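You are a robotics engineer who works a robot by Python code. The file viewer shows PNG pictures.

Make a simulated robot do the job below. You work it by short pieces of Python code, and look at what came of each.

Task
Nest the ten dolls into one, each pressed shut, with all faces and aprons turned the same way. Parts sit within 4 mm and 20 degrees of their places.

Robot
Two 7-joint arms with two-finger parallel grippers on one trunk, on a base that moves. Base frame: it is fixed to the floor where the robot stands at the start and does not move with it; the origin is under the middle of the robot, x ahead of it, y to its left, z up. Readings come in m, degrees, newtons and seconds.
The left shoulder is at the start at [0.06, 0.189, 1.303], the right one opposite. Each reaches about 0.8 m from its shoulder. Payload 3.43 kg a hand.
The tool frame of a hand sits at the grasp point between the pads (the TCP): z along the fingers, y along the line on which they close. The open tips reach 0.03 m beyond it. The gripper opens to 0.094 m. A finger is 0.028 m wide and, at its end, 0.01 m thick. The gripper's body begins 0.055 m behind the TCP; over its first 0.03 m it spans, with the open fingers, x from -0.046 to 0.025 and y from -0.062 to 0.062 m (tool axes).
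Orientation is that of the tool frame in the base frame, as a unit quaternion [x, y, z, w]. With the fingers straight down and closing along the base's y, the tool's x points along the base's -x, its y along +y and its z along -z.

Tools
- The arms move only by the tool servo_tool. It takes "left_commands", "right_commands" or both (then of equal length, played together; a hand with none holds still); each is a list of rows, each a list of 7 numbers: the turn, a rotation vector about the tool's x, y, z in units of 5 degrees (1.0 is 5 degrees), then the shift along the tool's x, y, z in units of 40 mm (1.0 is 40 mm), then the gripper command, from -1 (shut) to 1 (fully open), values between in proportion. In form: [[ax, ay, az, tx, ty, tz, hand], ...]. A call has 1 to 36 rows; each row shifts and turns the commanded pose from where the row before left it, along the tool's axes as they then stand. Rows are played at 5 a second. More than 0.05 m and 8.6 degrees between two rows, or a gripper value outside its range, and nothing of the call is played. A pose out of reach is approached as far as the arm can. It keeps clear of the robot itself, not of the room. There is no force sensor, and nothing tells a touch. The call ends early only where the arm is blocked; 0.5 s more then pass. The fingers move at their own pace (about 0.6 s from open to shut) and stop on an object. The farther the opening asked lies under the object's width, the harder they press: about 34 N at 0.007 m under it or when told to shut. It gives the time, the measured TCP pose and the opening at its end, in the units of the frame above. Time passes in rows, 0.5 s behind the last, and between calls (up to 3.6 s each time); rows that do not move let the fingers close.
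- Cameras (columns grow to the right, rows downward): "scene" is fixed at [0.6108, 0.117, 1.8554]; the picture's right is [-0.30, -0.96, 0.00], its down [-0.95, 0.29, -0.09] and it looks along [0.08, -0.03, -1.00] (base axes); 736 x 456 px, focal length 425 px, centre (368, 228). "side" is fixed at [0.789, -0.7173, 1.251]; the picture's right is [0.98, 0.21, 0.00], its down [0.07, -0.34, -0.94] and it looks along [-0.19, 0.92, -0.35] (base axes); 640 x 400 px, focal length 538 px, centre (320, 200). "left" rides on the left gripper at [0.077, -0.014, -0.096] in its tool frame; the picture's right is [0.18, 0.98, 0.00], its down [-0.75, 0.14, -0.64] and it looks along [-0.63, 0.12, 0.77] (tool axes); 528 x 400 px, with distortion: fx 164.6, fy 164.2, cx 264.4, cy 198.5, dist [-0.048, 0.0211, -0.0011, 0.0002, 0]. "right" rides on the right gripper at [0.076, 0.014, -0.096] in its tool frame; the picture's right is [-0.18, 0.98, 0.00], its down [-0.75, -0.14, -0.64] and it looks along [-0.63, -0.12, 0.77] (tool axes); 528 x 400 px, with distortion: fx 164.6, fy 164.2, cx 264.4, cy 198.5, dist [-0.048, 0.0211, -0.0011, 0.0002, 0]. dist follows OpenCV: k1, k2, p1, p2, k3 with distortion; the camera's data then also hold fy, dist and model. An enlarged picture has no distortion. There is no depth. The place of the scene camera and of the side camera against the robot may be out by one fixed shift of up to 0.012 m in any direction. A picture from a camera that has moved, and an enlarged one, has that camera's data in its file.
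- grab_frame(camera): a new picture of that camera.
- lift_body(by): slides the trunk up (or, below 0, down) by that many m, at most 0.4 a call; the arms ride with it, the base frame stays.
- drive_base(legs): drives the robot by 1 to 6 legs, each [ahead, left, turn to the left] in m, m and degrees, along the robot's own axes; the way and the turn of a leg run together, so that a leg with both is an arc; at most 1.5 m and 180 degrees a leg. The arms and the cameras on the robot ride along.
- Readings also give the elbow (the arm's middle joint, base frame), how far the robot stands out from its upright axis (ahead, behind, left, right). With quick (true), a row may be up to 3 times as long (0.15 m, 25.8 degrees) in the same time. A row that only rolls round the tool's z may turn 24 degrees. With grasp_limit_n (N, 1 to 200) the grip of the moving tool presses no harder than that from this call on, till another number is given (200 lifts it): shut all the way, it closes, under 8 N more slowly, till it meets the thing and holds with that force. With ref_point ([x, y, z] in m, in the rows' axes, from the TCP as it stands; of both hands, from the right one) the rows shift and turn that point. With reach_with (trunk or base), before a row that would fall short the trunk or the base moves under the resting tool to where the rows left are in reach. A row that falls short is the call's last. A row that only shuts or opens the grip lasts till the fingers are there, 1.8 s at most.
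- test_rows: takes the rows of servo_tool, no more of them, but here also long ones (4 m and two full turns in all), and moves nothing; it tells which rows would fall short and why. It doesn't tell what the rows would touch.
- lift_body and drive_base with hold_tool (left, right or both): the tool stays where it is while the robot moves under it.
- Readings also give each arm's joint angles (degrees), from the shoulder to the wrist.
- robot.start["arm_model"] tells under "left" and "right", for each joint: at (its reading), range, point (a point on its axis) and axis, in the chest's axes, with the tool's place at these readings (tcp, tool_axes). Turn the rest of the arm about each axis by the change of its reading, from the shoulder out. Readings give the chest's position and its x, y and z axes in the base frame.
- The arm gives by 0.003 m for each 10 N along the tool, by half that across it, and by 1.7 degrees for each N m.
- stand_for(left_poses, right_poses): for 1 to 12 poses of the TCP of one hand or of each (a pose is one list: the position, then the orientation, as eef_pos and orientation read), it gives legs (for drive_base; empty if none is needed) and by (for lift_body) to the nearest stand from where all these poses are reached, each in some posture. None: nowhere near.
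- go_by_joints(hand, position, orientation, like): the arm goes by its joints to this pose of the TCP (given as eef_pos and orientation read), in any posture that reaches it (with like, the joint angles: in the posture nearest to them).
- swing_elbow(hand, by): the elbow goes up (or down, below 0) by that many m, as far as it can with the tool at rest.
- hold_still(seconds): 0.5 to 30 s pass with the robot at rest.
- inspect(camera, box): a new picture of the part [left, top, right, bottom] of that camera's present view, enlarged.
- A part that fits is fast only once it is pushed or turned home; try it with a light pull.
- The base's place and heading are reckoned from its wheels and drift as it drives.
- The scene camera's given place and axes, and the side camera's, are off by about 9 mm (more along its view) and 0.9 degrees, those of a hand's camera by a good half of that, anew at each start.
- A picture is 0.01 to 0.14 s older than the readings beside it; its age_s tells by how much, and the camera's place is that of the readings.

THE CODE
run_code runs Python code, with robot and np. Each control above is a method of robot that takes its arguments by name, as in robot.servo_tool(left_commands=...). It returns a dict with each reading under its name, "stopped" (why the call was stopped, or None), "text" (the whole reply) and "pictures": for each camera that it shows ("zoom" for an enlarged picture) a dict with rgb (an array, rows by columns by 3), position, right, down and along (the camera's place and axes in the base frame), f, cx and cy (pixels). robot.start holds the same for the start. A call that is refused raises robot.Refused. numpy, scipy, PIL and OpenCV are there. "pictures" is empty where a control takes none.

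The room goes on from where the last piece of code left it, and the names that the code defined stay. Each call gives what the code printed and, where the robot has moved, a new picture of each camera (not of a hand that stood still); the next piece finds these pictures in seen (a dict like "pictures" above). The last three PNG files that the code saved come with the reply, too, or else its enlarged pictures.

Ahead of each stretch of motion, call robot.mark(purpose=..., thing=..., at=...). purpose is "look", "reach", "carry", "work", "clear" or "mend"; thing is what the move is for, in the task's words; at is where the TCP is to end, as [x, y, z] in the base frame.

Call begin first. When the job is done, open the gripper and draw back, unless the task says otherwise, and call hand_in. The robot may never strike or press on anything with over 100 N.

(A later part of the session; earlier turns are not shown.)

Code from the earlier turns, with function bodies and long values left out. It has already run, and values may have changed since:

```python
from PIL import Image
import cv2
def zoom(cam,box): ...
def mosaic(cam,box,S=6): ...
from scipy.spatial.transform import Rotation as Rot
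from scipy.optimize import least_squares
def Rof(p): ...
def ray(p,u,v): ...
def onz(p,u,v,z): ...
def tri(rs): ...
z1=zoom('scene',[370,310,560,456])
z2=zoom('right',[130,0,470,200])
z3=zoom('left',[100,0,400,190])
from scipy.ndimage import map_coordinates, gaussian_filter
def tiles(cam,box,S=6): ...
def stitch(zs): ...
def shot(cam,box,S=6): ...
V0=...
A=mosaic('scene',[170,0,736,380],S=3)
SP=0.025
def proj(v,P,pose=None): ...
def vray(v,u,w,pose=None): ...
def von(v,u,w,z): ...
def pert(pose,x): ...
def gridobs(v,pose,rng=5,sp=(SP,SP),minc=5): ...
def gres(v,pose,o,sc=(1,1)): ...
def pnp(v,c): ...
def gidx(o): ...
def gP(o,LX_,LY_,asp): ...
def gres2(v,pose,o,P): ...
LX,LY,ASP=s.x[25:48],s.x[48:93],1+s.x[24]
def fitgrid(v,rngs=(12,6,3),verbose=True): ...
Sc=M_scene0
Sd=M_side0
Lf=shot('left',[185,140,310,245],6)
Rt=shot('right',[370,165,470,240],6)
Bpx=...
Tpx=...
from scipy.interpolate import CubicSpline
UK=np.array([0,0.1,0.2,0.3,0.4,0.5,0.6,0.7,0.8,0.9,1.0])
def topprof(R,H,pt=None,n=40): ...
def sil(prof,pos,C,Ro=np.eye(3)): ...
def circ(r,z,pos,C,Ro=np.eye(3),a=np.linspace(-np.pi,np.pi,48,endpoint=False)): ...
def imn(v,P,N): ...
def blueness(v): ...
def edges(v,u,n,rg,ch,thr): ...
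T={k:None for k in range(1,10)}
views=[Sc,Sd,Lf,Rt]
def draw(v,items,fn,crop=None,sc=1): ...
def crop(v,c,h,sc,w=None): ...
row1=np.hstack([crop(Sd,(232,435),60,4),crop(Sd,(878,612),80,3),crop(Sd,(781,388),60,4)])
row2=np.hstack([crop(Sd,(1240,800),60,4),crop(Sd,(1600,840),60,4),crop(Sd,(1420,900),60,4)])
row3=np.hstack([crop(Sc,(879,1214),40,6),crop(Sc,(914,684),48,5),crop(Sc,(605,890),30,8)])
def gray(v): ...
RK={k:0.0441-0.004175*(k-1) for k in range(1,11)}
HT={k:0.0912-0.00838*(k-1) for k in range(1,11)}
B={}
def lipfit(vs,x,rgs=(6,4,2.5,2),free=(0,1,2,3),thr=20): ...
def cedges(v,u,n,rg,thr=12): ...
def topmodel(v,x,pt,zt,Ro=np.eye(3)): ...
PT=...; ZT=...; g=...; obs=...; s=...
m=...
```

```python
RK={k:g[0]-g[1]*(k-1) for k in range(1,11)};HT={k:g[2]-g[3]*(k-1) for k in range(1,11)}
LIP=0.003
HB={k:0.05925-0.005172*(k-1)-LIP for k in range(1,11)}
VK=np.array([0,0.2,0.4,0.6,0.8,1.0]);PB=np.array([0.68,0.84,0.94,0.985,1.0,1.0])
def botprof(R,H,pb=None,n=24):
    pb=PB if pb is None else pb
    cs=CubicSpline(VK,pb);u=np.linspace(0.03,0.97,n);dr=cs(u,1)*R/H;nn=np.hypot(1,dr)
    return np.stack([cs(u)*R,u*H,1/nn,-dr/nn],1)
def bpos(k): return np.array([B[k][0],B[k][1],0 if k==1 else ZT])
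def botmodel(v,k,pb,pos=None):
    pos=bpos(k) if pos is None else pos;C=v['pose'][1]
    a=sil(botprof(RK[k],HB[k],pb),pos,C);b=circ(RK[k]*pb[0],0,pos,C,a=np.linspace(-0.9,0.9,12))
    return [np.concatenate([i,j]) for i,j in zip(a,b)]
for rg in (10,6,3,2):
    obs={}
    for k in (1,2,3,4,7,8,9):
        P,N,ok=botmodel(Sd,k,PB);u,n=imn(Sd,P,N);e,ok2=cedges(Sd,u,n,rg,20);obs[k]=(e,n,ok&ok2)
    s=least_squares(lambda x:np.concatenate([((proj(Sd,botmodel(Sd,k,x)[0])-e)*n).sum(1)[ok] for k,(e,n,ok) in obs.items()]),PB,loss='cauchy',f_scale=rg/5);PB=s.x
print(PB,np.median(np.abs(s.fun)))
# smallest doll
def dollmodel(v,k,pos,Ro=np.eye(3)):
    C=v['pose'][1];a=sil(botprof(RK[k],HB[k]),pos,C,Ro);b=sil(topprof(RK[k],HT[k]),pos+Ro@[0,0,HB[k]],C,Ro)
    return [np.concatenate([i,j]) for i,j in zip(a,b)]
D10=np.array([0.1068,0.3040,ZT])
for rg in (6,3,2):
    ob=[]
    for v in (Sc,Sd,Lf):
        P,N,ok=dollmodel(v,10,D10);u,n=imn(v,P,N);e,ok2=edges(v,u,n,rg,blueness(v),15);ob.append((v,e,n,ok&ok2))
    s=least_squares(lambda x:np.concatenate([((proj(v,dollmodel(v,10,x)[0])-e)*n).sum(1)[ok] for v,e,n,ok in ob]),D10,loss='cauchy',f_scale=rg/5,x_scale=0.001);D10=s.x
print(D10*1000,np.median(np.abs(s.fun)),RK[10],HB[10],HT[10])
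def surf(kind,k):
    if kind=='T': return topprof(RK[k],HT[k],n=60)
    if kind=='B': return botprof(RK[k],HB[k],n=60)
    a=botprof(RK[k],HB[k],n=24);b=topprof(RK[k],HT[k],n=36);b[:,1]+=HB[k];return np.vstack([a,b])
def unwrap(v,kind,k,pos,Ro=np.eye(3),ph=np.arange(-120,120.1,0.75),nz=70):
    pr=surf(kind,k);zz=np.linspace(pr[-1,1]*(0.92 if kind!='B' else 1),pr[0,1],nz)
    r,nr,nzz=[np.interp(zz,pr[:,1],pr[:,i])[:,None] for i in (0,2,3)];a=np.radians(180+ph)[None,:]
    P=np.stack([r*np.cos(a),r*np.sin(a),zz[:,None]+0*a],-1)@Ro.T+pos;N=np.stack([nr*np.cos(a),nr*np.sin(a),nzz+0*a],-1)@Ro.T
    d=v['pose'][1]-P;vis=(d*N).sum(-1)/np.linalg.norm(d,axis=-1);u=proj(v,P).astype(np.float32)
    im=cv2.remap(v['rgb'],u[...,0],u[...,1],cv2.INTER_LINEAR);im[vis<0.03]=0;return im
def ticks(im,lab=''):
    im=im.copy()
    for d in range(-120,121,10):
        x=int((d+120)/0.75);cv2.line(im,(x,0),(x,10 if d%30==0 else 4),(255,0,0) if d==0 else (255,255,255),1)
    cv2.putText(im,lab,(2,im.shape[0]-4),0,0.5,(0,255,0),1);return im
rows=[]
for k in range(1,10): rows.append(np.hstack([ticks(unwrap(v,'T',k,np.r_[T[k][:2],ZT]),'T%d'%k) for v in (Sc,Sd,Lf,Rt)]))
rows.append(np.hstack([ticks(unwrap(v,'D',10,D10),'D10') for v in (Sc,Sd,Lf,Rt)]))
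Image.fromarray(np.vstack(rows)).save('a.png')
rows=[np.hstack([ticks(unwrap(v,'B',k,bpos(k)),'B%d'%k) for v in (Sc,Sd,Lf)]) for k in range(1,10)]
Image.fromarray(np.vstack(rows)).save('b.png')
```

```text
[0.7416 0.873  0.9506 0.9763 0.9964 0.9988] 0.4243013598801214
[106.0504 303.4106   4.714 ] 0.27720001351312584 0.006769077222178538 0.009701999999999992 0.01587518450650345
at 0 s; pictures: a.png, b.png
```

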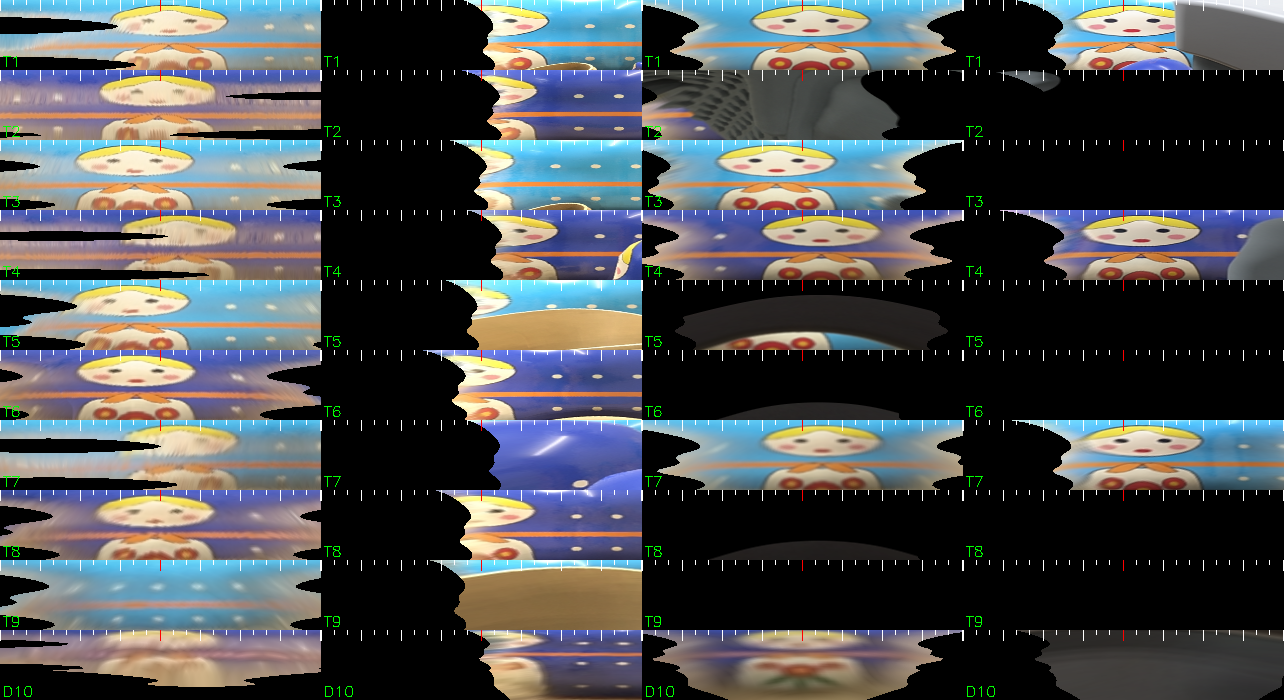

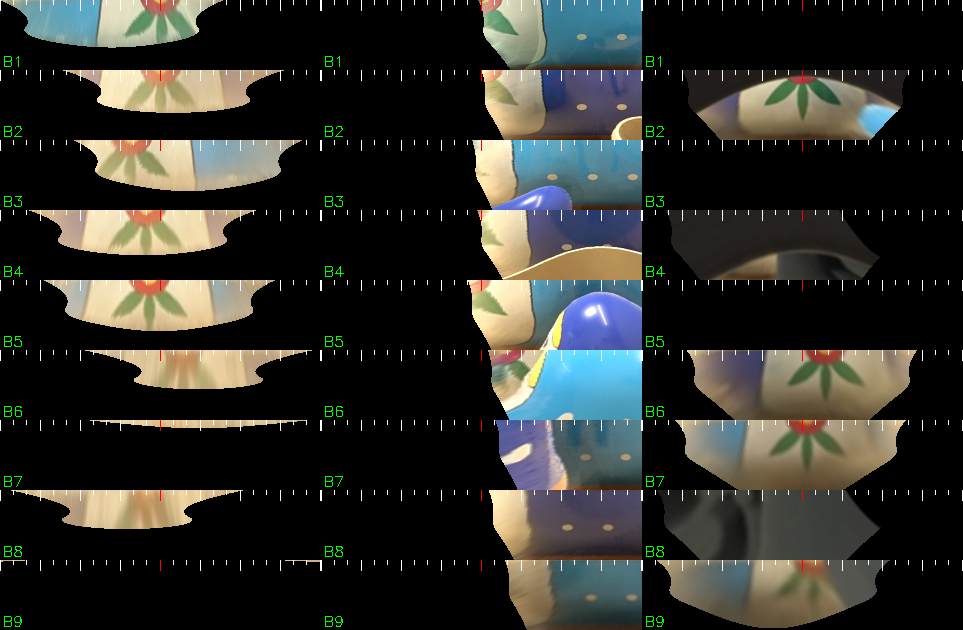

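```python
zs=[zoom('scene',[297-20,114-13,297+20,114+13]) for _ in range(1)]
zz=zoom('side',[557-20,248-12,557+20,248+13])
print(zs[0]['f'],zz['f'])
Image.fromarray(np.vstack([zs[0]['rgb'][:,48:688],zz['rgb']])).save('a.png')
ph=np.arange(-180,180,0.5)
rows=[]
for v,kind,k,pos in [(Sc,'T',9,np.r_[T[9][:2],ZT]),(Sd,'T',9,np.r_[T[9][:2],ZT]),(Sc,'T',8,np.r_[T[8][:2],ZT]),(Sd,'T',8,np.r_[T[8][:2],ZT]),(Sd,'T',1,np.r_[T[1][:2],ZT]),(Sd,'D',10,D10)]:
    im=unwrap(v,kind,k,pos,ph=np.arange(-180,180,0.25),nz=150)
    for d in range(-180,180,10):
        x=int((d+180)*4);cv2.line(im,(x,0),(x,12 if d%30==0 else 5),(255,255,255),1)
        if d%30==0: cv2.putText(im,str(d),(x+2,22),0,0.4,(255,0,0),1)
    rows.append(im)
Image.fromarray(np.vstack(rows)).save('b.png')
```

```text
6805.7 8608.9
at 0 s; pictures: a.png, b.png
```

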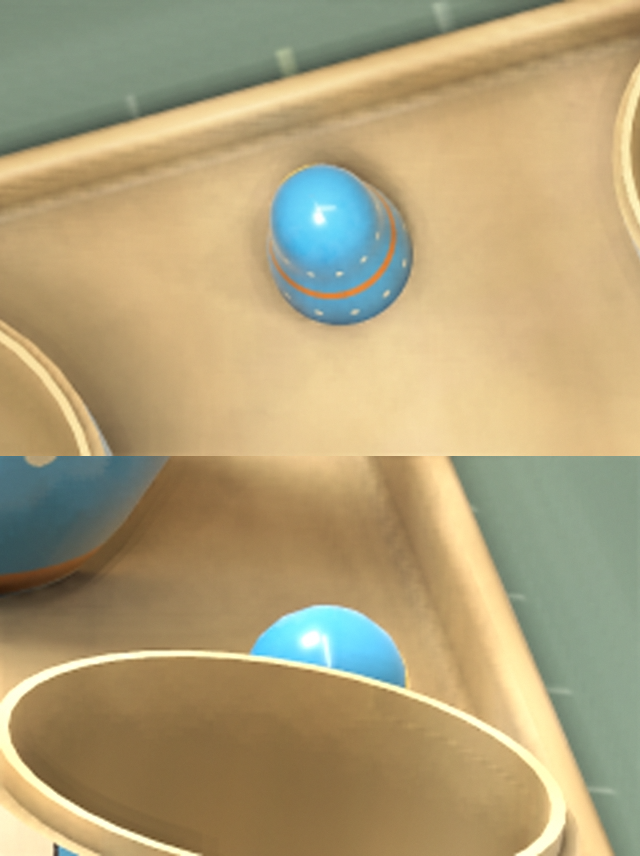

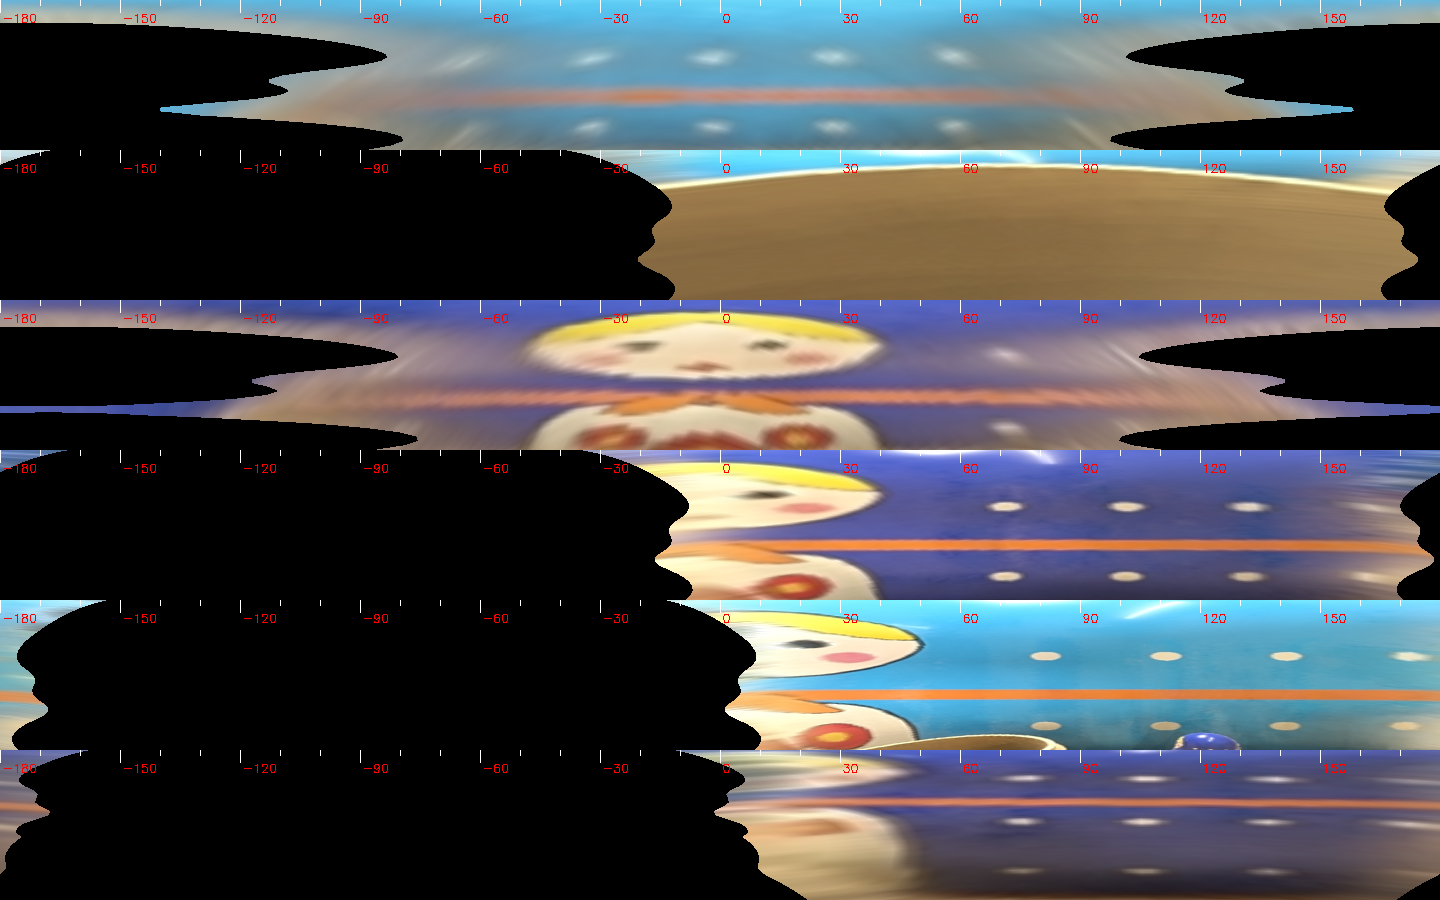

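```python
YT={1:6.3,2:-1.5,3:-18.7,4:14.3,5:-21.5,6:-18,7:15,8:-3.8,9:193,10:0.5}
YB={1:0.8,2:0.8,3:-21,4:-10.5,5:-8,6:17.3,7:3,8:-9.7,9:7.5}
# tray
TC=[tri([vray(Sc,*a),vray(Sd,*b)])[0] for a,b in [((1155,1193),(38,600)),((820,36),(2040,842)),((62,246),(1822,312)),((368,1415),(352,186))]]
print('tray',np.array(TC)*1000)
for z in (z1,z2,z3): pass
z1['pose']=V0['scene']['pose'];z2['pose']=V0['right']['pose'];z3['pose']=V0['left']['pose']
Rm=Rot.from_euler('z',-1.5,degrees=True).as_matrix();Om=np.array([0.6032,-0.1138,0.826])
for nm,a in [('wheelL',[(z1,126,157),(z2,301,108),(z3,288,88)]),('wheelR',[(z1,394,66),(z2,190,133),(z3,155,54)]),('tablecorner',[(V0['left'],1374,353),(z3,437,293)])][:2]:
    p,e=tri([vray(*x) for x in a]);print(nm,Rm@p+Om,np.round(e,3))
print('table edge',[von(V0['left'],*uv,0) for uv in [(1374,354),(700,198),(0,42)]])
print('cab foot',[von(z3,345,209,-0.826),von(z3,45,134,-0.826),von(z2,372,185,-0.826),von(z2,85,233,-0.826)])
print('base side',[ (Rm@von(z1,*uv,z-0.826)+Om) for z in (0.15,0.3) for uv in [(140,235),(200,440),(470,185),(540,380)]])
A['pose']=V0['scene']['pose'];print('wall',von(A,42,380,0),von(A,640,183,0))
RD=np.diag([-1.,1,-1])
def Rh(psi,al): return Rot.from_euler('ZY',[psi,-al],degrees=True).as_matrix()@RD
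def handpts(w):
    P=[]
    for sg in (-1,1):
        for z in np.arange(0.03,-0.056,-0.004):
            th=0.010 if z>0.010 else 0.016
            for x in np.linspace(-0.014,0.014,8):
                for y in (0,th/2,th): P.append([x,sg*(w/2+y),z])
    for x in np.linspace(-0.046,0.025,9):
        for y in np.linspace(-0.062,0.062,13): P.append([x,y,-0.055])
    for x in np.linspace(0.03,0.095,6):
        for y in np.linspace(-0.035,0.01,5): P.append([x,y,-0.080])
    return np.array(P)
def outline(kind,k):
    pr=surf(kind,k)[:,:2]
    if kind=='B': pr=np.vstack([pr,[[r,HB[k]+LIP] for r in np.linspace(0,RK[k]-0.002,12)]])
    return pr
def clear(P,objs):
    best=(9,None)
    for nm,(kind,k,pos) in objs.items():
        r=np.hypot(P[:,0]-pos[0],P[:,1]-pos[1]);z=P[:,2]-pos[2]
        if r.min()>0.1: continue
        o=outline(kind,k);d=np.hypot(np.maximum(r[:,None]-o[:,0],0),z[:,None]-o[:,1]).min()
        if d<best[0]:best=(d,nm)
    return best
def objects(k):
    o={}
    for j in range(1,min(k,9)+1): o['T%d'%j]=('T',j,np.r_[T[j][:2],ZT]);o['B%d'%j]=('B',j,bpos(j))
    return o
UT={k:0.5 for k in range(1,11)};UT[10]=0.42
def tcp_for(seam,k,R): return seam+[0,0,UT[k]*HT[k]]-0.03*R[:,2]
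for al in (0,12):
  print('tilt',al)
  for k in range(10,0,-1):
    row=[]
    for psi in (-90,-60,-40,-20,0,20,40,60,90):
        w=2*RK[k]*0.79+0.014;o=objects(k);res=[]
        st=[(np.r_[T[k][:2],ZT] if k<10 else D10+[0,0,HB[10]],psi,w,['T%d'%k])]
        if k<10: st.append((bpos(k)+[0,0,HB[k]],psi+YB[k]-YT[k],w-0.014,['T%d'%k,'B%d'%k]))
        if k>1: st.append((bpos(k-1)+[0,0,HB[k]+0.003],psi+YB[k-1]-YT[k],w,['T%d'%k,'B%d'%k,'B%d'%(k-1)]))
        for seam,ps,ww,ex in st:
            R=Rh(ps,al);P=handpts(ww)@R.T+tcp_for(seam,k,R);res.append(clear(P,{a:b for a,b in o.items() if a not in ex}))
        d=min(res,key=lambda a:a[0]);row.append('%4.0f%-3s'%(min(d[0],0.099)*1000,d[1]))
    print(k,' '.join(row))
```

```text
tray [[-71.8039 132.66    13.2304]
 [415.9501 118.3061  13.2317]
 [424.249  438.4587  13.7888]
 [-62.3205 451.5923  13.7103]]
wheelL [0.2191 0.19   0.0664] [0.002 0.004 0.004]
wheelR [ 0.2161 -0.182   0.0551] [0.004 0.001 0.004]
table edge [array([-0.1506,  0.5792,  0.    ]), array([-0.1519,  0.1596,  0.    ]), array([-0.1502, -0.1697,  0.    ])]
cab foot [array([-0.1371,  0.5719, -0.826 ]), array([-0.1292, -0.4614, -0.826 ]), array([-0.1172,  0.6081, -0.826 ]), array([-0.131 , -0.6167, -0.826 ])]
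base side [array([0.1413, 0.1991, 0.15  ]), array([-0.1124,  0.2093,  0.15  ]), array([ 0.0674, -0.2085,  0.15  ]), array([-0.1783, -0.2084,  0.15  ]), array([0.1819, 0.1923, 0.3   ]), array([-0.0494,  0.2016,  0.3   ]), array([ 0.1146, -0.1792,  0.3   ]), array([-0.1094, -0.1791,  0.3   ])]
wall [0.4577 0.5783 0.    ] [0.4698 0.0578 0.    ]
tilt 0
10    2B6     3B6     2B6     3B6     7T1    10T1     7T1     5B6     2B6 
9   23T4    16B5    12B5    15B5    13B3    13B5    13B3    13B3    23T4 
8   13B2     1B3     0B3     1B3     0B3     4B3    15B3    19B2    13B2 
7   20T1    22T1    17T4    14T4    16T4    14T4    16T4    19T1    20T1 
6   19B4    18B5     9B5     8B5     8B5     8B5    15B5    18B4    19B4 
5   11B3    17B3    28B2    28B2    27B2    29B2    17B3    11B3    11B3 
4   45T1    43T1    42T1    43T2    36T2    35T2    34T2    37T2    45T1 
3    5B2     4B2     4B2    13B2    27B2    41B2    37B2    24B2     5B2 
2   96T1    99T1    99T1    99T1    99None   99None   99None   99None   99None
1   99None   99None   99None   99None   99None   99None   99None   99None   99None
tilt 12
10    0B6     4B6     2B6     3B7     6T1    10T1     8T1     6B6     3B6 
9   17B3    19T4    14B5    11B3    10B3    10B5    13T3    17B3    23T4 
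8   10B3     0B3     0B3     1B3     1B3     8B3    17B3    13B2    11B2 
7   17T1    26T2    18T4    15T4    16T4    12T4    14T4    20T1    23T1 
6   19B4    15B5     5B5     5B5    10B5     8B5    15B5    16B4    20B4 
5   13B3    20B3    31B2    28B2    27B2    26B2    20B3    13B3    10B3 
4   41T1    43T1    43T1    45T2    37T2    36T2    34T2    34T2    43T2 
3    1B2     4B2     5B2    14B2    28B2    41B2    38B2    24B2     7B2 
2   68T1    99T1    99T1    99T1    99None   99None   99None   99None   99None
1   99None   99None   99None   99None   99None   99None   99None   99None   99None
at 0 s; pictures: none, as the robot has not moved
```

```python
def rows_between(p0,R0,p1,R1,n,gr):
    rv=Rot.from_matrix(R0.T@R1).as_rotvec();rows=[];R=R0
    for i in range(n):
        rows.append(list(np.degrees(rv/n)/5)+list(R.T@(p1-p0)/n/0.04)+[gr]);R=R@Rot.from_rotvec(rv/n).as_matrix()
    return rows
st=robot.start
Pl=np.array(st['left_eef_pos']);Rl=Rot.from_quat(st['left_orientation']).as_matrix()
def emu(pm,Rm_,sh,zs):
    Z=Rot.from_euler('z',90,degrees=True).as_matrix()
    return Z@(pm-np.array([sh[0],sh[1],zs-0.826]))+[0.0607,0.188,1.3027],Z@Rm_
def testseq(seq,sh,zs):
    rows=[];p,R=Pl,Rl
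    for pm,Rm_ in seq:
        p1,R1=emu(np.array(pm),Rm_,sh,zs);rows+=rows_between(p,R,p1,R1,1,1.0);p,R=p1,R1
    return robot.test_rows(left_commands=rows)['text']
def pose_at(k,where,psi,al,up=0):
    seam={'T':(np.r_[T[k][:2],ZT] if k<10 else D10+[0,0,HB[10]]),'B':bpos(min(k,9))+[0,0,HB[k]],'N':bpos(max(k-1,1))+[0,0,HB[k]+0.003]}[where]
    R=Rh(psi,al);return tcp_for(seam,k,R)+[0,0,up],R
for sh,zs in [((-0.17,0.35),1.2),((-0.17,0.31),1.2)]:
    print(sh,zs)
    seq=[(np.array([0.12,0.1,0.2]),Rh(-30,0)),pose_at(10,'T',20,0,0.1),pose_at(10,'T',20,0),pose_at(10,'T',20,0,0.1),pose_at(10,'N',27,0,0.1),pose_at(10,'N',27,0),pose_at(10,'N',27,0,0.1),
         pose_at(9,'T',20,12,0.1),pose_at(9,'T',20,12),pose_at(9,'T',20,12,0.1),(np.array([0.17,0.25,0.15]),Rh(-70,12)),pose_at(9,'B',-165,12,0.1),pose_at(9,'B',-165,12),pose_at(9,'B',-165,12,0.1),pose_at(9,'N',-183,12,0.1),pose_at(9,'N',-183,12)]
    print(testseq(seq,sh,zs))
```

```text
(-0.17, 0.35) 1.2
every row is in reach
(-0.17, 0.31) 1.2
every row is in reach
at 0 s; pictures: scene, side
```

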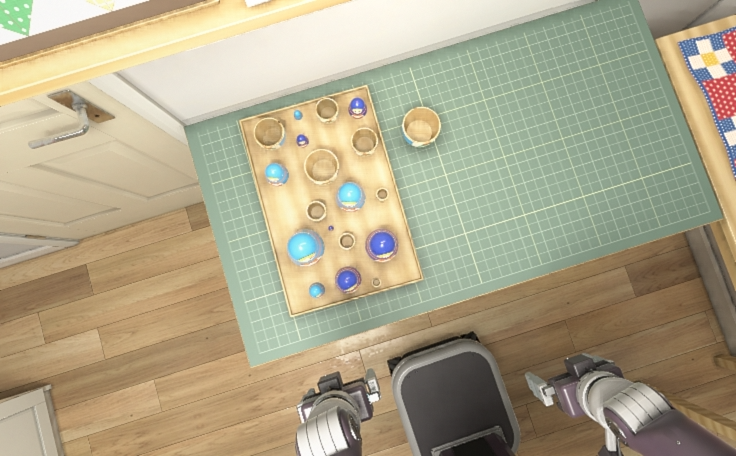

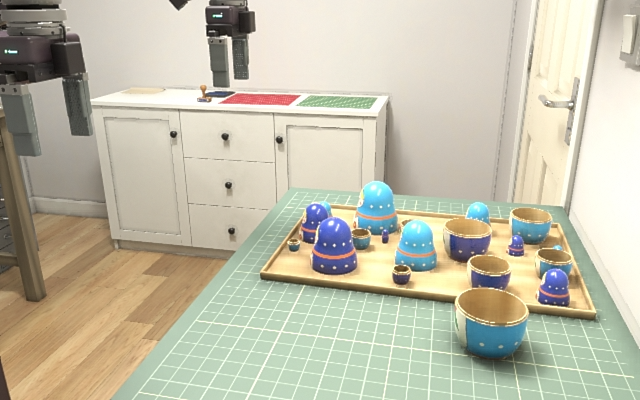

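```python
def seq_for(k,psi,al,up=0.11):
    a=[pose_at(k,'T',psi,al,up),pose_at(k,'T',psi,al),pose_at(k,'T',psi,al,up)]
    p=psi+YB[k]-YT[k];a+=[pose_at(k,'B',p,al,up),pose_at(k,'B',p,al),pose_at(k,'B',p,al,up)]
    if k>1: p=psi+YB[k-1]-YT[k];a+=[pose_at(k,'N',p,al,up),pose_at(k,'N',p,al)]
    return a
for sh,zs in [((-0.175,0.33),1.2)]:
    for k,psi,al in [(8,-130,0),(8,50,0),(7,-90,0),(7,0,0),(6,-55,12),(6,-55,15),(6,0,10),(5,-20,0),(5,-20,8),(4,0,0),(3,20,0),(2,0,0),(1,0,0),(9,20,8),(9,20,5)]:
        pre=[(np.array([0.12,0.1,0.2]),Rh(-30,0))]
        sq=seq_for(k,psi,al) if k!=9 else seq_for(k,psi,al)[:3]
        print(k,psi,al,testseq(pre+sq,sh,zs)[:260])
```

```text
8 -130 0 every row is in reach
8 50 0 every row is in reach
7 -90 0 every row is in reach
7 0 0 left hand would fall short: row 2, 3, 4 (row 2: the arm would meet the robot's body; short by 0.054 m and 5.0 degrees; another posture of the arm reaches the last pose; with reach_with the robot looks for a place from which the rows are in reach)
6 -55 12 every row is in reach
6 -55 15 every row is in reach
6 0 10 every row is in reach
5 -20 0 left hand would fall short: row 5, 6, 7, 8 (row 5: joint 6 at its end (1 is at the shoulder); short by 0.061 m and 4.0 degrees; another posture of the arm reaches the last pose; with reach_with the robot looks for a place from which the rows are in reach)
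5 -20 8 every row is in reach
4 0 0 left hand would fall short: row 2, 3, 4, 8, 9 (row 2: the arm would meet the robot's body; short by 0.011 m and 1.0 degrees; another posture of the arm reaches the last pose; with reach_with the robot looks for a place from which the rows are in reach)
3 20 0 left hand would fall short: row 5, 6, 7 (row 5: joint 6 at its end (1 is at the shoulder); short by 0.034 m and 0.0 degrees; another posture of the arm reaches the last pose; with reach_with the robot looks for a place from which the rows are in reach)
2 0 0 left hand would fall short: row 8, 9 (row 8: joint 3, 6 at its end (1 is at the shoulder); short by 0.054 m and 1.0 degrees; another posture of the arm reaches the last pose; with reach_with the robot looks for a place from which the rows are in reach)
1 0 0 left hand would fall short: row 5, 6, 7 (row 5: joint 6 at its end (1 is at the shoulder); short by 0.038 m and 1.0 degrees; the last pose is in reach with the trunk moved by 0.1 m; with reach_with the robot looks for a place from which the rows are in reach)
9 20 8 every row is in reach
9 20 5 every row is in reach
at 0 s; pictures: scene, side
```

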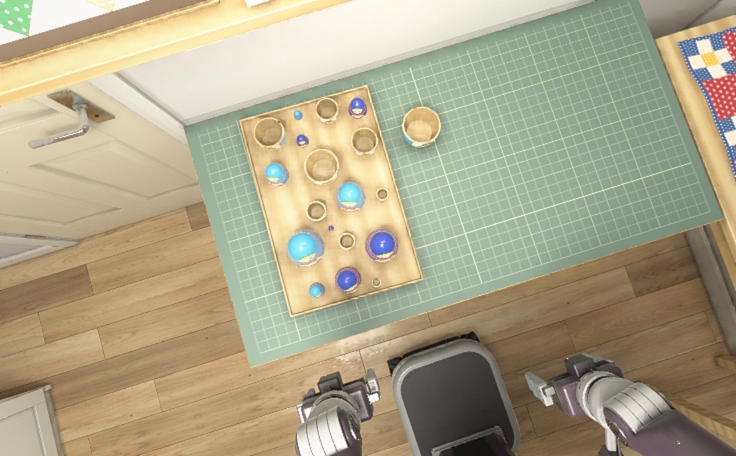

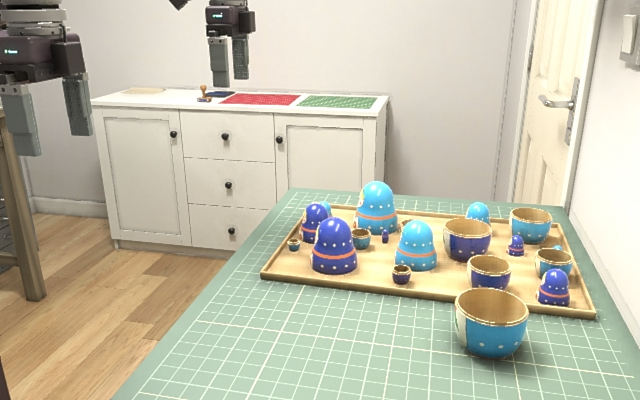

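```python
for sh,zs in [((-0.175,0.34),1.25),((-0.175,0.34),1.3)]:
    print(zs)
    for k,psi,al in [(10,20,0),(8,-130,0),(7,-90,0),(7,0,0),(6,-55,15),(6,0,12),(5,-20,10),(4,0,6),(4,-40,8),(3,20,0),(3,20,6),(2,0,10),(1,0,10),(9,20,12)]:
        pre=[(np.array([0.12,0.1,0.2]),Rh(-30,0))]
        sq=seq_for(k,psi,al) if k<9 else seq_for(k,psi,al)[:3] if k==9 else [pose_at(10,'T',20,0,0.1),pose_at(10,'T',20,0),pose_at(10,'N',27,0,0.1),pose_at(10,'N',27,0)]
        print(k,psi,al,testseq(pre+sq,sh,zs)[:150])
```

```text
1.25
10 20 0 every row is in reach
8 -130 0 every row is in reach
7 -90 0 every row is in reach
7 0 0 every row is in reach
6 -55 15 every row is in reach
6 0 12 every row is in reach
5 -20 10 every row is in reach
4 0 6 left hand would fall short: row 2, 3, 4, 5 (row 2: joint 2 at its end (1 is at the shoulder); short by 0.031 m and 4.0 degrees; another posture of the
4 -40 8 left hand would fall short: row 5, 6, 7, 8, 9 (row 5: joint 5 at its end (1 is at the shoulder); short by 0.074 m and 6.0 degrees; another posture of 
3 20 0 left hand would fall short: row 7 (row 7: joint 6 at its end (1 is at the shoulder); short by 0.007 m and 0.0 degrees; another posture of the arm reac
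3 20 6 every row is in reach
2 0 10 every row is in reach
1 0 10 every row is in reach
9 20 12 every row is in reach
1.3
10 20 0 every row is in reach
8 -130 0 every row is in reach
7 -90 0 every row is in reach
7 0 0 every row is in reach
6 -55 15 every row is in reach
6 0 12 every row is in reach
5 -20 10 every row is in reach
4 0 6 left hand would fall short: row 2, 3, 4, 5 (row 2: joint 2 at its end (1 is at the shoulder); short by 0.045 m and 6.0 degrees; another posture of the
4 -40 8 left hand would fall short: row 5, 6, 7, 8, 9 (row 5: joint 5 at its end (1 is at the shoulder); short by 0.035 m and 3.0 degrees; another posture of 
3 20 0 every row is in reach
3 20 6 every row is in reach
2 0 10 every row is in reach
1 0 10 every row is in reach
9 20 12 every row is in reach
at 0 s; pictures: scene, side
```

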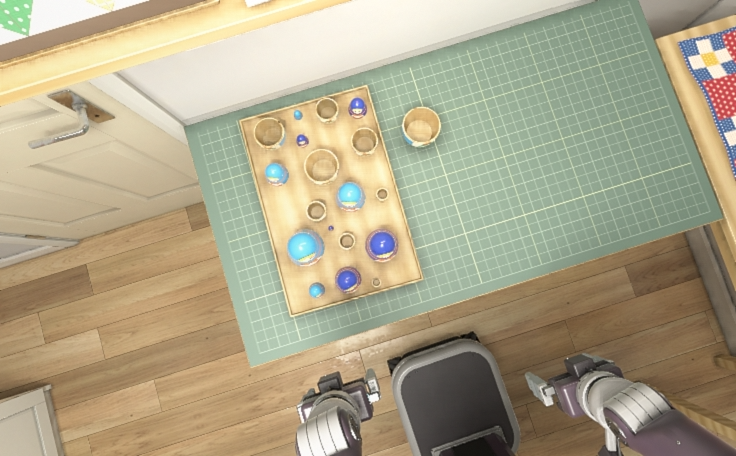

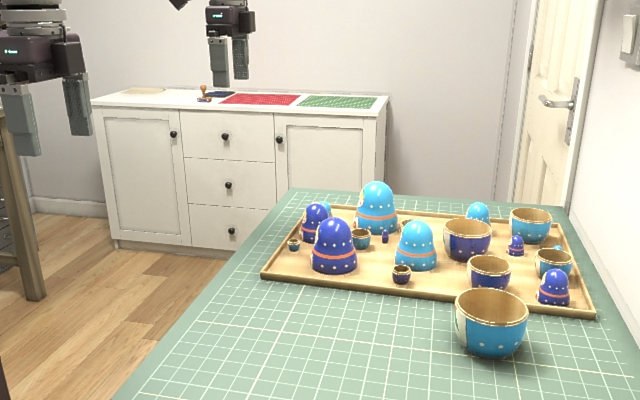

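```python
for k,psi,al in [(4,0,0),(4,-20,0),(6,0,12)]:
    print(k,psi,al,testseq([(np.array([0.12,0.1,0.2]),Rh(-30,0))]+seq_for(k,psi,al),(-0.175,0.35),1.3)[:150])
robot.mark(purpose='reach',thing='smallest doll',at=list(Rm@(D10+[0,0,0.046])+Om))
r=robot.drive_base(legs=[[0,0,-91.6],[-0.310,0.243,0]])
print(r['text'])
```

```text
4 0 0 every row is in reach
4 -20 0 every row is in reach
6 0 12 every row is in reach
time: 10.7
left_eef_pos: [0.4629, -0.1405, 1.1312]
left_orientation: [0.715, 0.7, 0.001, -0.001]
left_opening: 0.0938
left_joint angles: [7.3, 22.8, 18.2, 106.3, 0.0, 32.7, -7.4]
left_elbow: [0.4456, 0.0363, 1.5479]
right_eef_pos: [0.0976, -0.0325, 1.1031]
right_orientation: [0.714, 0.7, 0.001, -0.001]
right_opening: 0.094
right_joint angles: [-12.3, 17.2, 18.9, 129.5, -0.1, 14.4, 12.3]
right_elbow: [0.0793, 0.0714, 1.5654]
trunk travel left (down, up): [-0.875, 0.115]
robot x, y, heading: [0.2359, 0.2914, -91.2]
stands out: [0.473, 0.242, 0.298, 0.266]
chest position: [0.2353, 0.2874, 1.3025]
chest axes: [[-0.0216, -0.9998, -0.0014], [0.9998, -0.0216, -0.0003], [0.0003, -0.0014, 1.0]]
stopped in leg 2: the robot was blocked (the scanner: something stands in the base's way); the commanded pose is now the measured one
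at 11 s; pictures: scene, right, left, side
```

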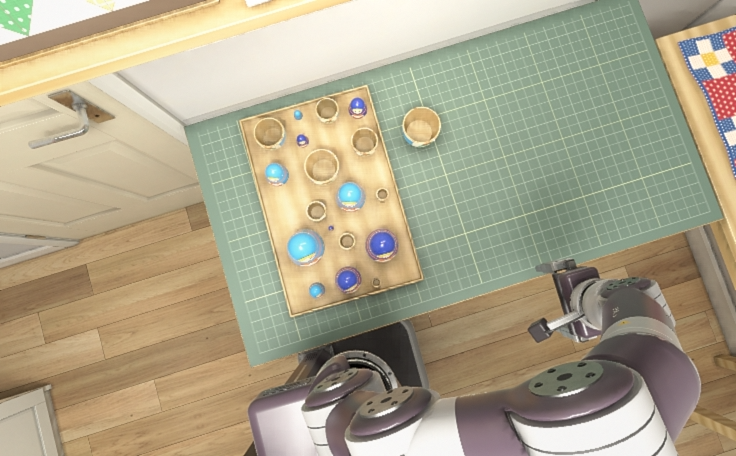

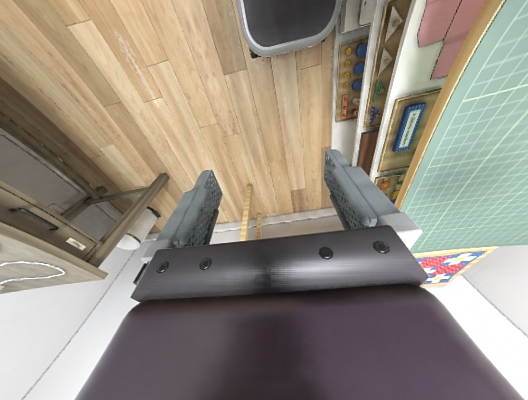

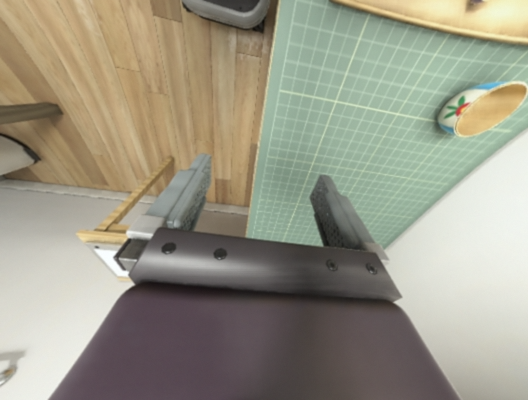

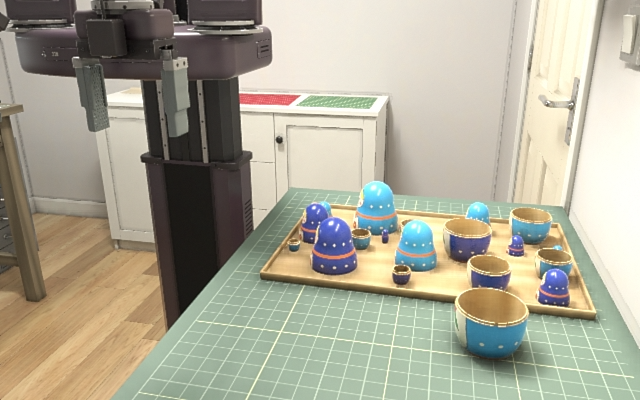

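```python
print({k:r[k] for k in ('left_eef_pos','left_orientation')},{a:b for a,b in r['pictures']['left'].items() if a!='rgb'} if r['pictures'] else None)
def H(R,t): M=np.eye(4);M[:3,:3]=R;M[:3,3]=t;return M
inv=np.linalg.inv
def Hg(v): return H(Rof(v),np.array(v['position']))
def Ht(r,h='left'): return H(Rot.from_quat(r[h+'_orientation']).as_matrix(),np.array(r[h+'_eef_pos']))
def show6(M): return np.r_[M[:3,3]*1000,np.degrees(Rot.from_matrix(M[:3,:3]).as_rotvec())].round(2)
v1=shot('left',[250,0,528,250],4)
print('X start',show6(inv(Ht(robot.start))@Hg(V0['left'])),'X now',show6(inv(Ht(r))@Hg(v1)))
W0=H(*V0['left']['pose'])@inv(Hg(V0['left']))
M=W0@Hg(v1);v1['pose']=(M[:3,:3],M[:3,3])
Pg=np.array([[i*SP*ASP,j*SP,0] for i in range(-5,17,1) for j in range(-22,23,1) if i%6==0 or j%6==0])
draw(v1,[(proj(v1,Pg),(255,0,0))],'a.png')
```

```text
{'left_eef_pos': [0.4629, -0.1405, 1.1312], 'left_orientation': [0.715, 0.7, 0.001, -0.001]} None
X start [ 78.4  -14.8  -97.3  -33.18 -27.56  75.85] X now [ 76.18 -14.72 -97.18 -33.24 -27.7   75.99]
at 11 s; pictures: a.png
```

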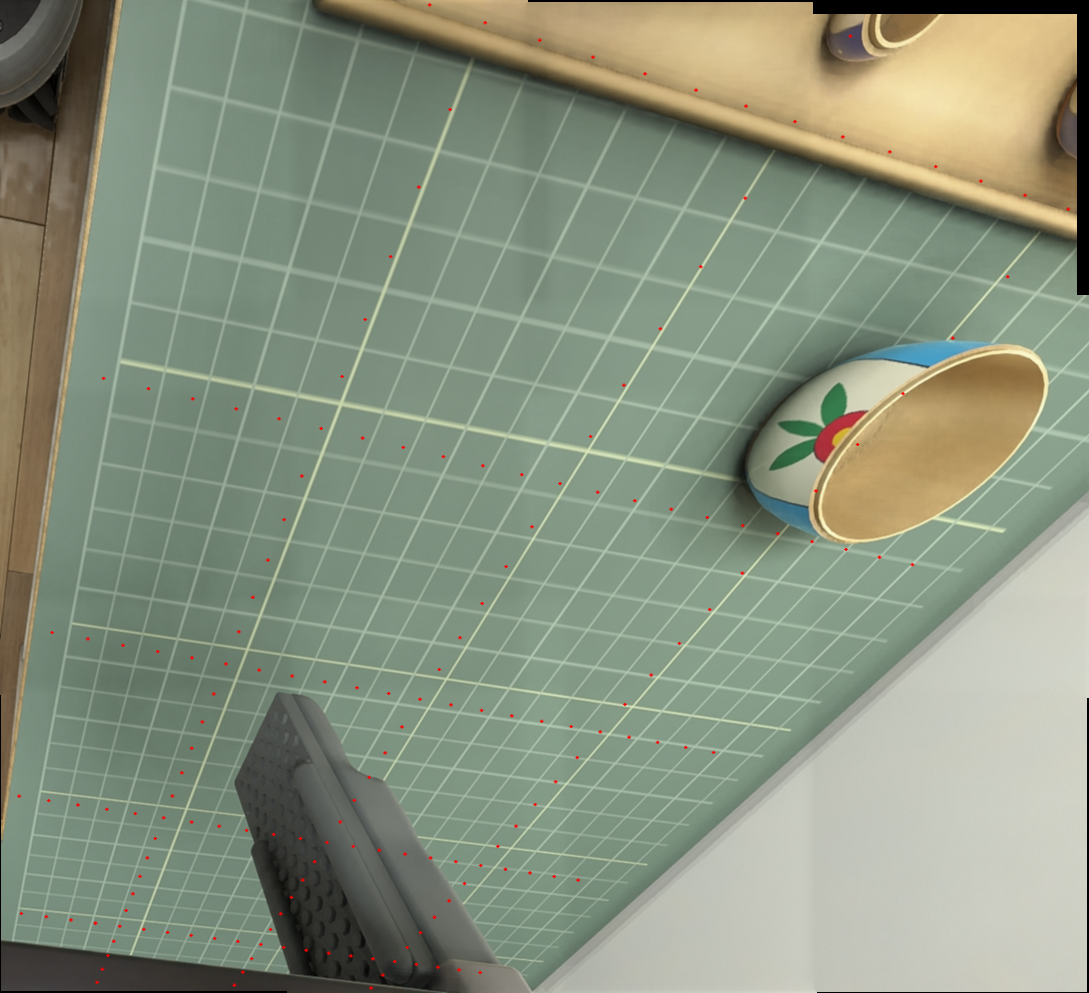

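```python
pnp(v1,[(-5,0,121,360),(0,0,342,403),(6,0,588,451),(-5,-6,73,623),(0,-6,244,652),(-5,-12,42,791),(12,-6,626,706)])
fitgrid(v1,(6,3,2))
W1=H(*v1['pose'])@inv(Hg(v1));print(show6(W0),show6(W1))
print('tool in mat',show6(W1@Ht(r)))
print('shoulder in mat',(W1@np.r_[np.array(r['chest position'])+np.array(r['chest axes']).T@[0.0581,0.1884,0],1]))
sd=shot('side',[60,30,215,150],6);sd['pose']=V0['side']['pose']
sc=shot('scene',[520,245,620,345],6);sc['pose']=V0['scene']['pose']
lf=shot('left',[130,140,400,270],6);lf['pose']=v1['pose']
Image.fromarray(sd['rgb']).save('a.png');Image.fromarray(sc['rgb']).save('b.png');Image.fromarray(lf['rgb']).save('c.png')
print(sd['rgb'].shape,sc['rgb'].shape,lf['rgb'].shape)
```

```text
3.4802315002612545
left 1680 med res 0.025 [-0.1626  0.0348  0.4029]
[-614.71   97.61 -823.66    0.05    0.41    1.62] [-611.59  110.11 -825.33    0.42   -0.02   -0.25]
tool in mat [-149.81  -40.76  304.99 -128.61 -125.36   -0.67]
shoulder in mat [-0.1888  0.3239  0.4788  1.    ]
(719, 929, 3) (600, 736, 3) (781, 1615, 3)
at 11 s; pictures: a.png, b.png, c.png
```

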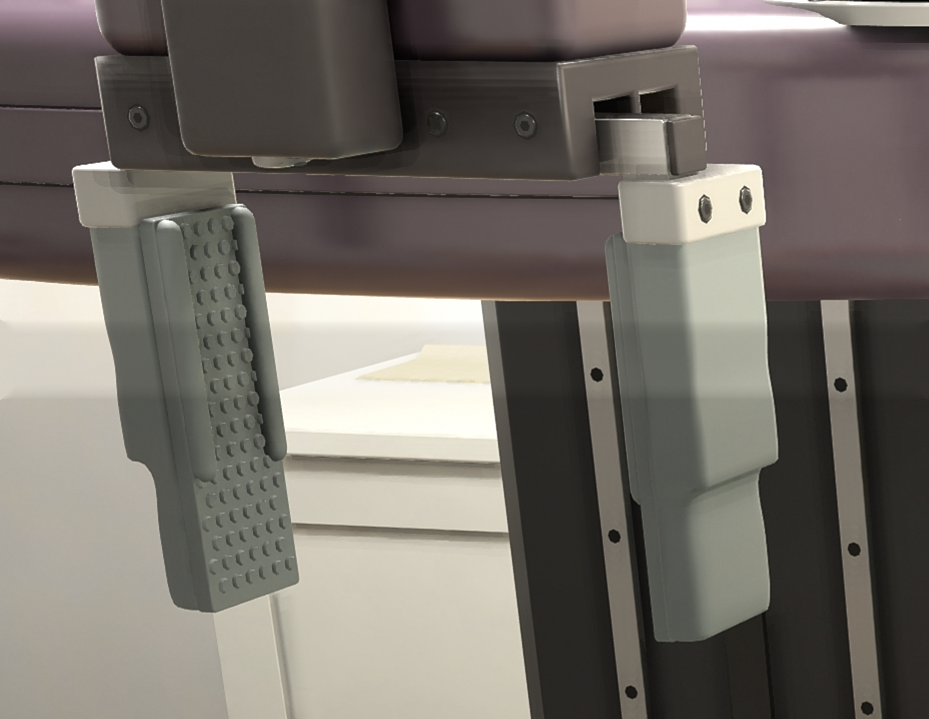

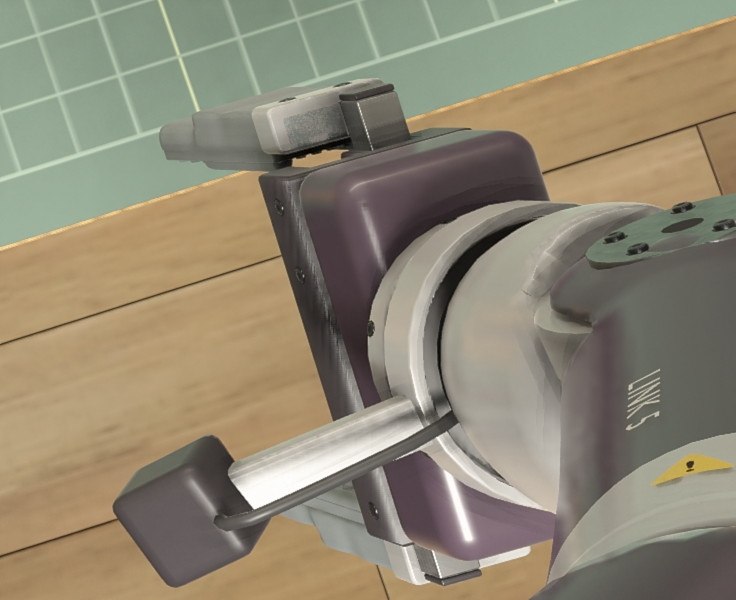

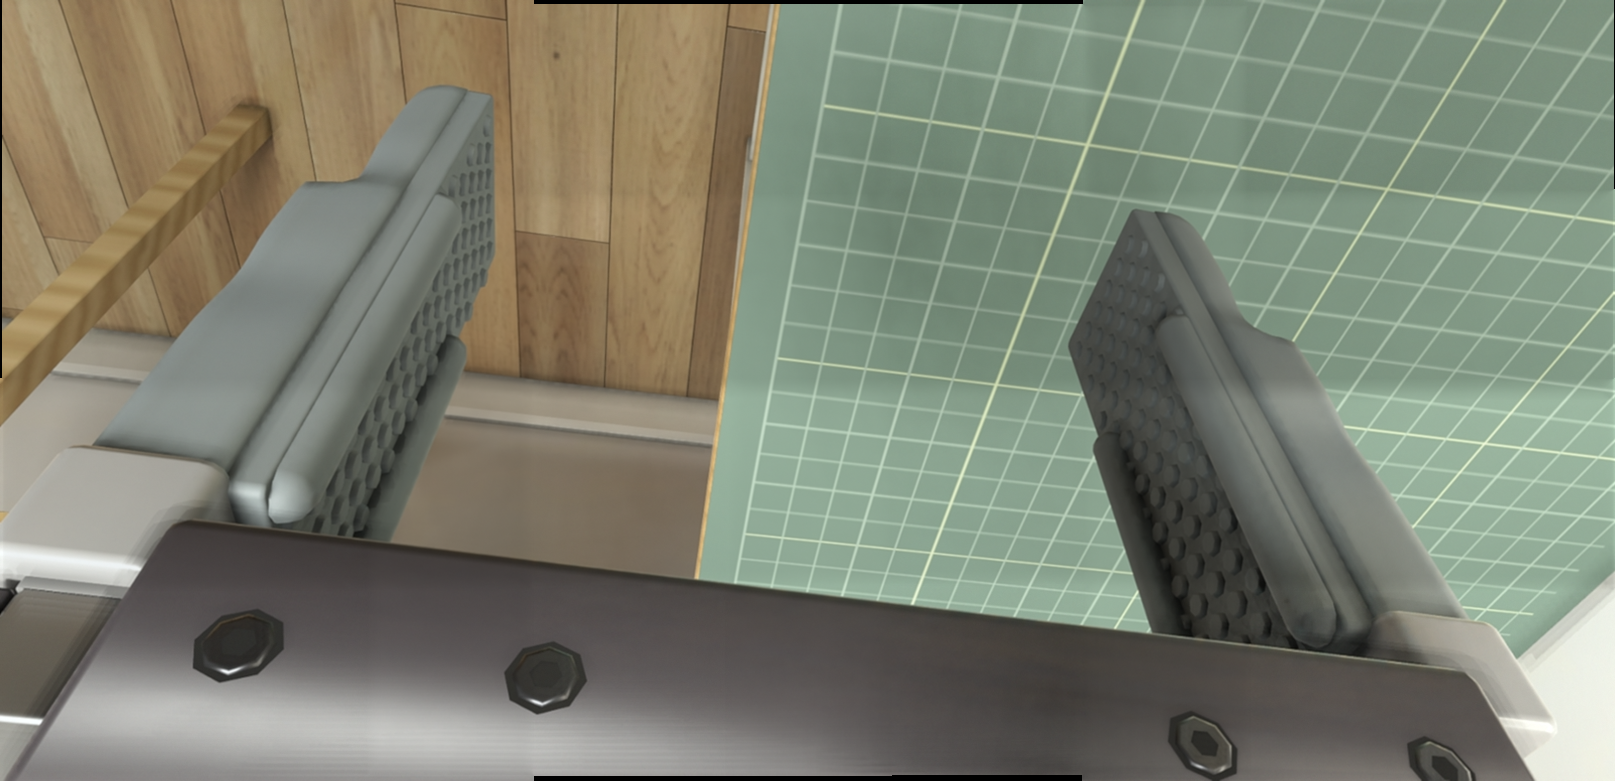

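```python
Hc=H(*v1['pose'])
Xn=inv(Ht(r))@Hg(v1)
Ht0=Hc@inv(Xn)
def D6(x): return H(Rot.from_rotvec(x[3:6]).as_matrix(),x[:3])
def feats(x):
    hx,hy,xs,y1,y2,zs=x[6:12]
    return [(lf,[hx,-hy,.03],(493,95),1),(lf,[-hx,-hy,.03],(493,262),.5),(lf,[hx,hy,.03],(1133,210),1),(lf,[-hx,hy,.03],(1068,346),1),
     (sd,[-hx,-hy,.03],(214,611),1),(sd,[hx,-hy,.03],(298,581),1),(sd,[-hx,hy,.03],(656,641),1),
     (lf,[xs,-y1,zs],(238,646),.5),(lf,[xs,-y2,zs],(545,677),.5),(lf,[xs,y2,zs],(1203,745),.5),(lf,[xs,y1,zs],(1440,765),.2),
     (sc,[xs,y1,zs],(279,207),1),(sc,[xs,y2,zs],(299,274),1),(sc,[xs,-y1,zs],(374,509),1),
     (sd,[-xs,-y1,zs],(138,117),1),(sd,[-xs,y2,zs],(436,123),1),(sd,[-xs,y1,zs],(525,124),1)]
def f(x):
    M=Ht0@D6(x);return np.concatenate([(proj(v,M[:3,:3]@p+M[:3,3])-u)*w for v,p,u,w in feats(x)])
s=least_squares(f,np.r_[np.zeros(6),0.0135,0.047,0.022,0.04,0.02,-0.065],x_scale=0.001,loss='soft_l1');print(s.x[:3]*1000,np.degrees(s.x[3:6]),s.x[6:]*1000);print(s.fun.round(1))
Htool=Ht0@D6(s.x);X=inv(Htool)@Hc;print('tool in mat',show6(Htool),Htool[:3,:3]);print('X',show6(X))
```

```text
[-2.9683  0.5065 -2.9196] [ 0.0128 -0.5161  0.6301] [ 13.5259  47.3247  24.0089  38.8696  21.385  -62.8772]
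[-0.7  1.   0.5 -3.1  0.2 -0.2 -0.3  0.  -1.1  0.8  0.8  0.4 -0.4 -1.3  0.7 -0.2 -0.2  0.3  0.1  0.8  0.3  1.3 -0.7 -0.1  0.3  0.5 -1.5  1.3  0.2  0.  -0.
  0.1  0.3  0.9]
tool in mat [-149.38  -43.77  307.88 -129.55 -124.9    -0.08] [[ 0.0365  0.9993 -0.    ]
 [ 0.9993 -0.0365  0.0012]
 [ 0.0012 -0.0001 -1.    ]]
X [ 78.12 -16.11 -94.97 -33.01 -27.05  75.52]
at 11 s; pictures: none, as the robot has not moved
```

```python
def gcmd(w): return float(np.clip(2*w/0.094-1,-1,1))
def Hp(p,psi,al): return H(Rh(psi,al),np.asarray(p,float))
class St: pass
cur=St();cur.H=Htool.copy();cur.psi=-92.1;cur.al=0.0;cur.w=0.094;cur.r=r
W=Htool@inv(Ht(r))
def tobase(p): return [round(float(a),4) for a in (inv(W)@np.r_[p,1])[:3]]
def plan(wps,H0=None,psi0=None,al0=None,w0=None,blend=0.03):
    """wps: dicts p,psi,al,v (m/row),w (opening), optional R (extra exact end orientation)"""
    H0=cur.H if H0 is None else H0;psi0=cur.psi if psi0 is None else psi0;al0=cur.al if al0 is None else al0;w0=cur.w if w0 is None else w0
    K=[np.r_[H0[:3,3],psi0,al0,w0]];tt=[0]
    for w in wps:
        k=np.r_[w['p'],w.get('psi',K[-1][3]),w.get('al',K[-1][4]),w.get('w',K[-1][5])];d=k-K[-1]
        rot=np.hypot(d[3],d[4]);lim=7.5
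        tt.append(tt[-1]+max(np.linalg.norm(d[:3])/w.get('v',0.042),rot/lim,w.get('n',0.3)));K.append(k)
    K=np.array(K);tt=np.array(tt);sm=2.0   # rows of smoothing
    n=int(np.ceil(tt[-1]+sm-0.2));tt=tt*(n-sm)/tt[-1] if n>sm else tt*0+np.linspace(0,0.01,len(tt))
    sub=np.linspace(-sm,0,21);wt=np.ones(21)/21
    S=np.array([[ (np.interp(i+sub,tt,K[:,j])*wt).sum() for j in range(6)] for i in range(n+1)]);S[-1]=K[-1]
    E0=Rot.from_matrix(H0[:3,:3]@Rh(psi0,al0).T).as_rotvec()
    E1=Rot.from_matrix(wps[-1]['R']@Rh(*K[-1][3:5]).T).as_rotvec() if 'R' in wps[-1] else np.zeros(3)
    Hs=[H(Rot.from_rotvec(E0+(E1-E0)*i/n).as_matrix()@Rh(*s_[3:5]),s_[:3]) for i,s_ in enumerate(S)]
    rows=[]
    for i in range(n):
        D=inv(Hs[i])@Hs[i+1];rows.append([float(a) for a in np.r_[np.degrees(Rot.from_matrix(D[:3,:3]).as_rotvec())/5,D[:3,3]/0.04,gcmd(S[i+1][5])]])
    return rows,Hs,S
def testposes(seq):
    rows=[];Hh=cur.H
    for p,R in seq: rows+=rows_between(Hh[:3,3],Hh[:3,:3],np.array(p),R,1,gcmd(cur.w));Hh=H(R,p)
    return robot.test_rows(left_commands=rows)['text']
pre=[(np.array([0.12,0.2,0.2]),Rh(-30,0))]
print(testposes(pre+[pose_at(10,'T',20,0,0.1),pose_at(10,'T',20,0),pose_at(10,'T',20,0,0.1),pose_at(10,'N',27,0,0.1),pose_at(10,'N',27,0),pose_at(10,'N',27,0,0.1),
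         pose_at(9,'T',20,14,0.1),pose_at(9,'T',20,14),pose_at(9,'T',20,14,0.1),(np.array([0.17,0.25,0.15]),Rh(-70,14)),pose_at(9,'B',-165,14,0.1),pose_at(9,'B',-165,14),pose_at(9,'B',-165,14,0.1),pose_at(9,'N',-183,14,0.1),pose_at(9,'N',-183,14)]))
for k,psi,al in [(8,-130,0),(7,-90,0),(7,0,0),(6,-55,15),(6,0,14),(6,40,15),(5,-20,12),(4,0,0),(4,-20,0),(4,0,4),(3,20,0),(3,20,6),(2,0,10),(1,0,10),(9,20,10)]:
    sq=seq_for(k,psi,al) if k<9 else seq_for(k,psi,al)[:3]
    print(k,psi,al,testposes(pre+sq)[:220])
```

```text
left hand would fall short: row 8, 9, 10, 11, 12, 13, 14, 15, 16 (row 8: joint 5 at its end (1 is at the shoulder); short by 0.056 m and 2.0 degrees; another posture of the arm reaches the last pose; with reach_with the robot looks for a place from which the rows are in reach)
8 -130 0 every row is in reach
7 -90 0 every row is in reach
7 0 0 every row is in reach
6 -55 15 every row is in reach
6 0 14 every row is in reach
6 40 15 every row is in reach
5 -20 12 every row is in reach
4 0 0 every row is in reach
4 -20 0 every row is in reach
4 0 4 every row is in reach
3 20 0 every row is in reach
3 20 6 every row is in reach
2 0 10 left hand would fall short: row 5 (row 5: the arm can't take that pose from this posture; short by 0.076 m and 0.0 degrees; another posture of the arm reaches the last pose; with reach_with the robot looks for a place fr
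1 0 10 left hand would fall short: row 5, 6, 7 (row 5: joint 5 at its end (1 is at the shoulder); short by 0.108 m and 1.0 degrees; another posture of the arm reaches the last pose; with reach_with the robot looks for a place f
9 20 10 every row is in reach
at 11 s; pictures: scene, side
```

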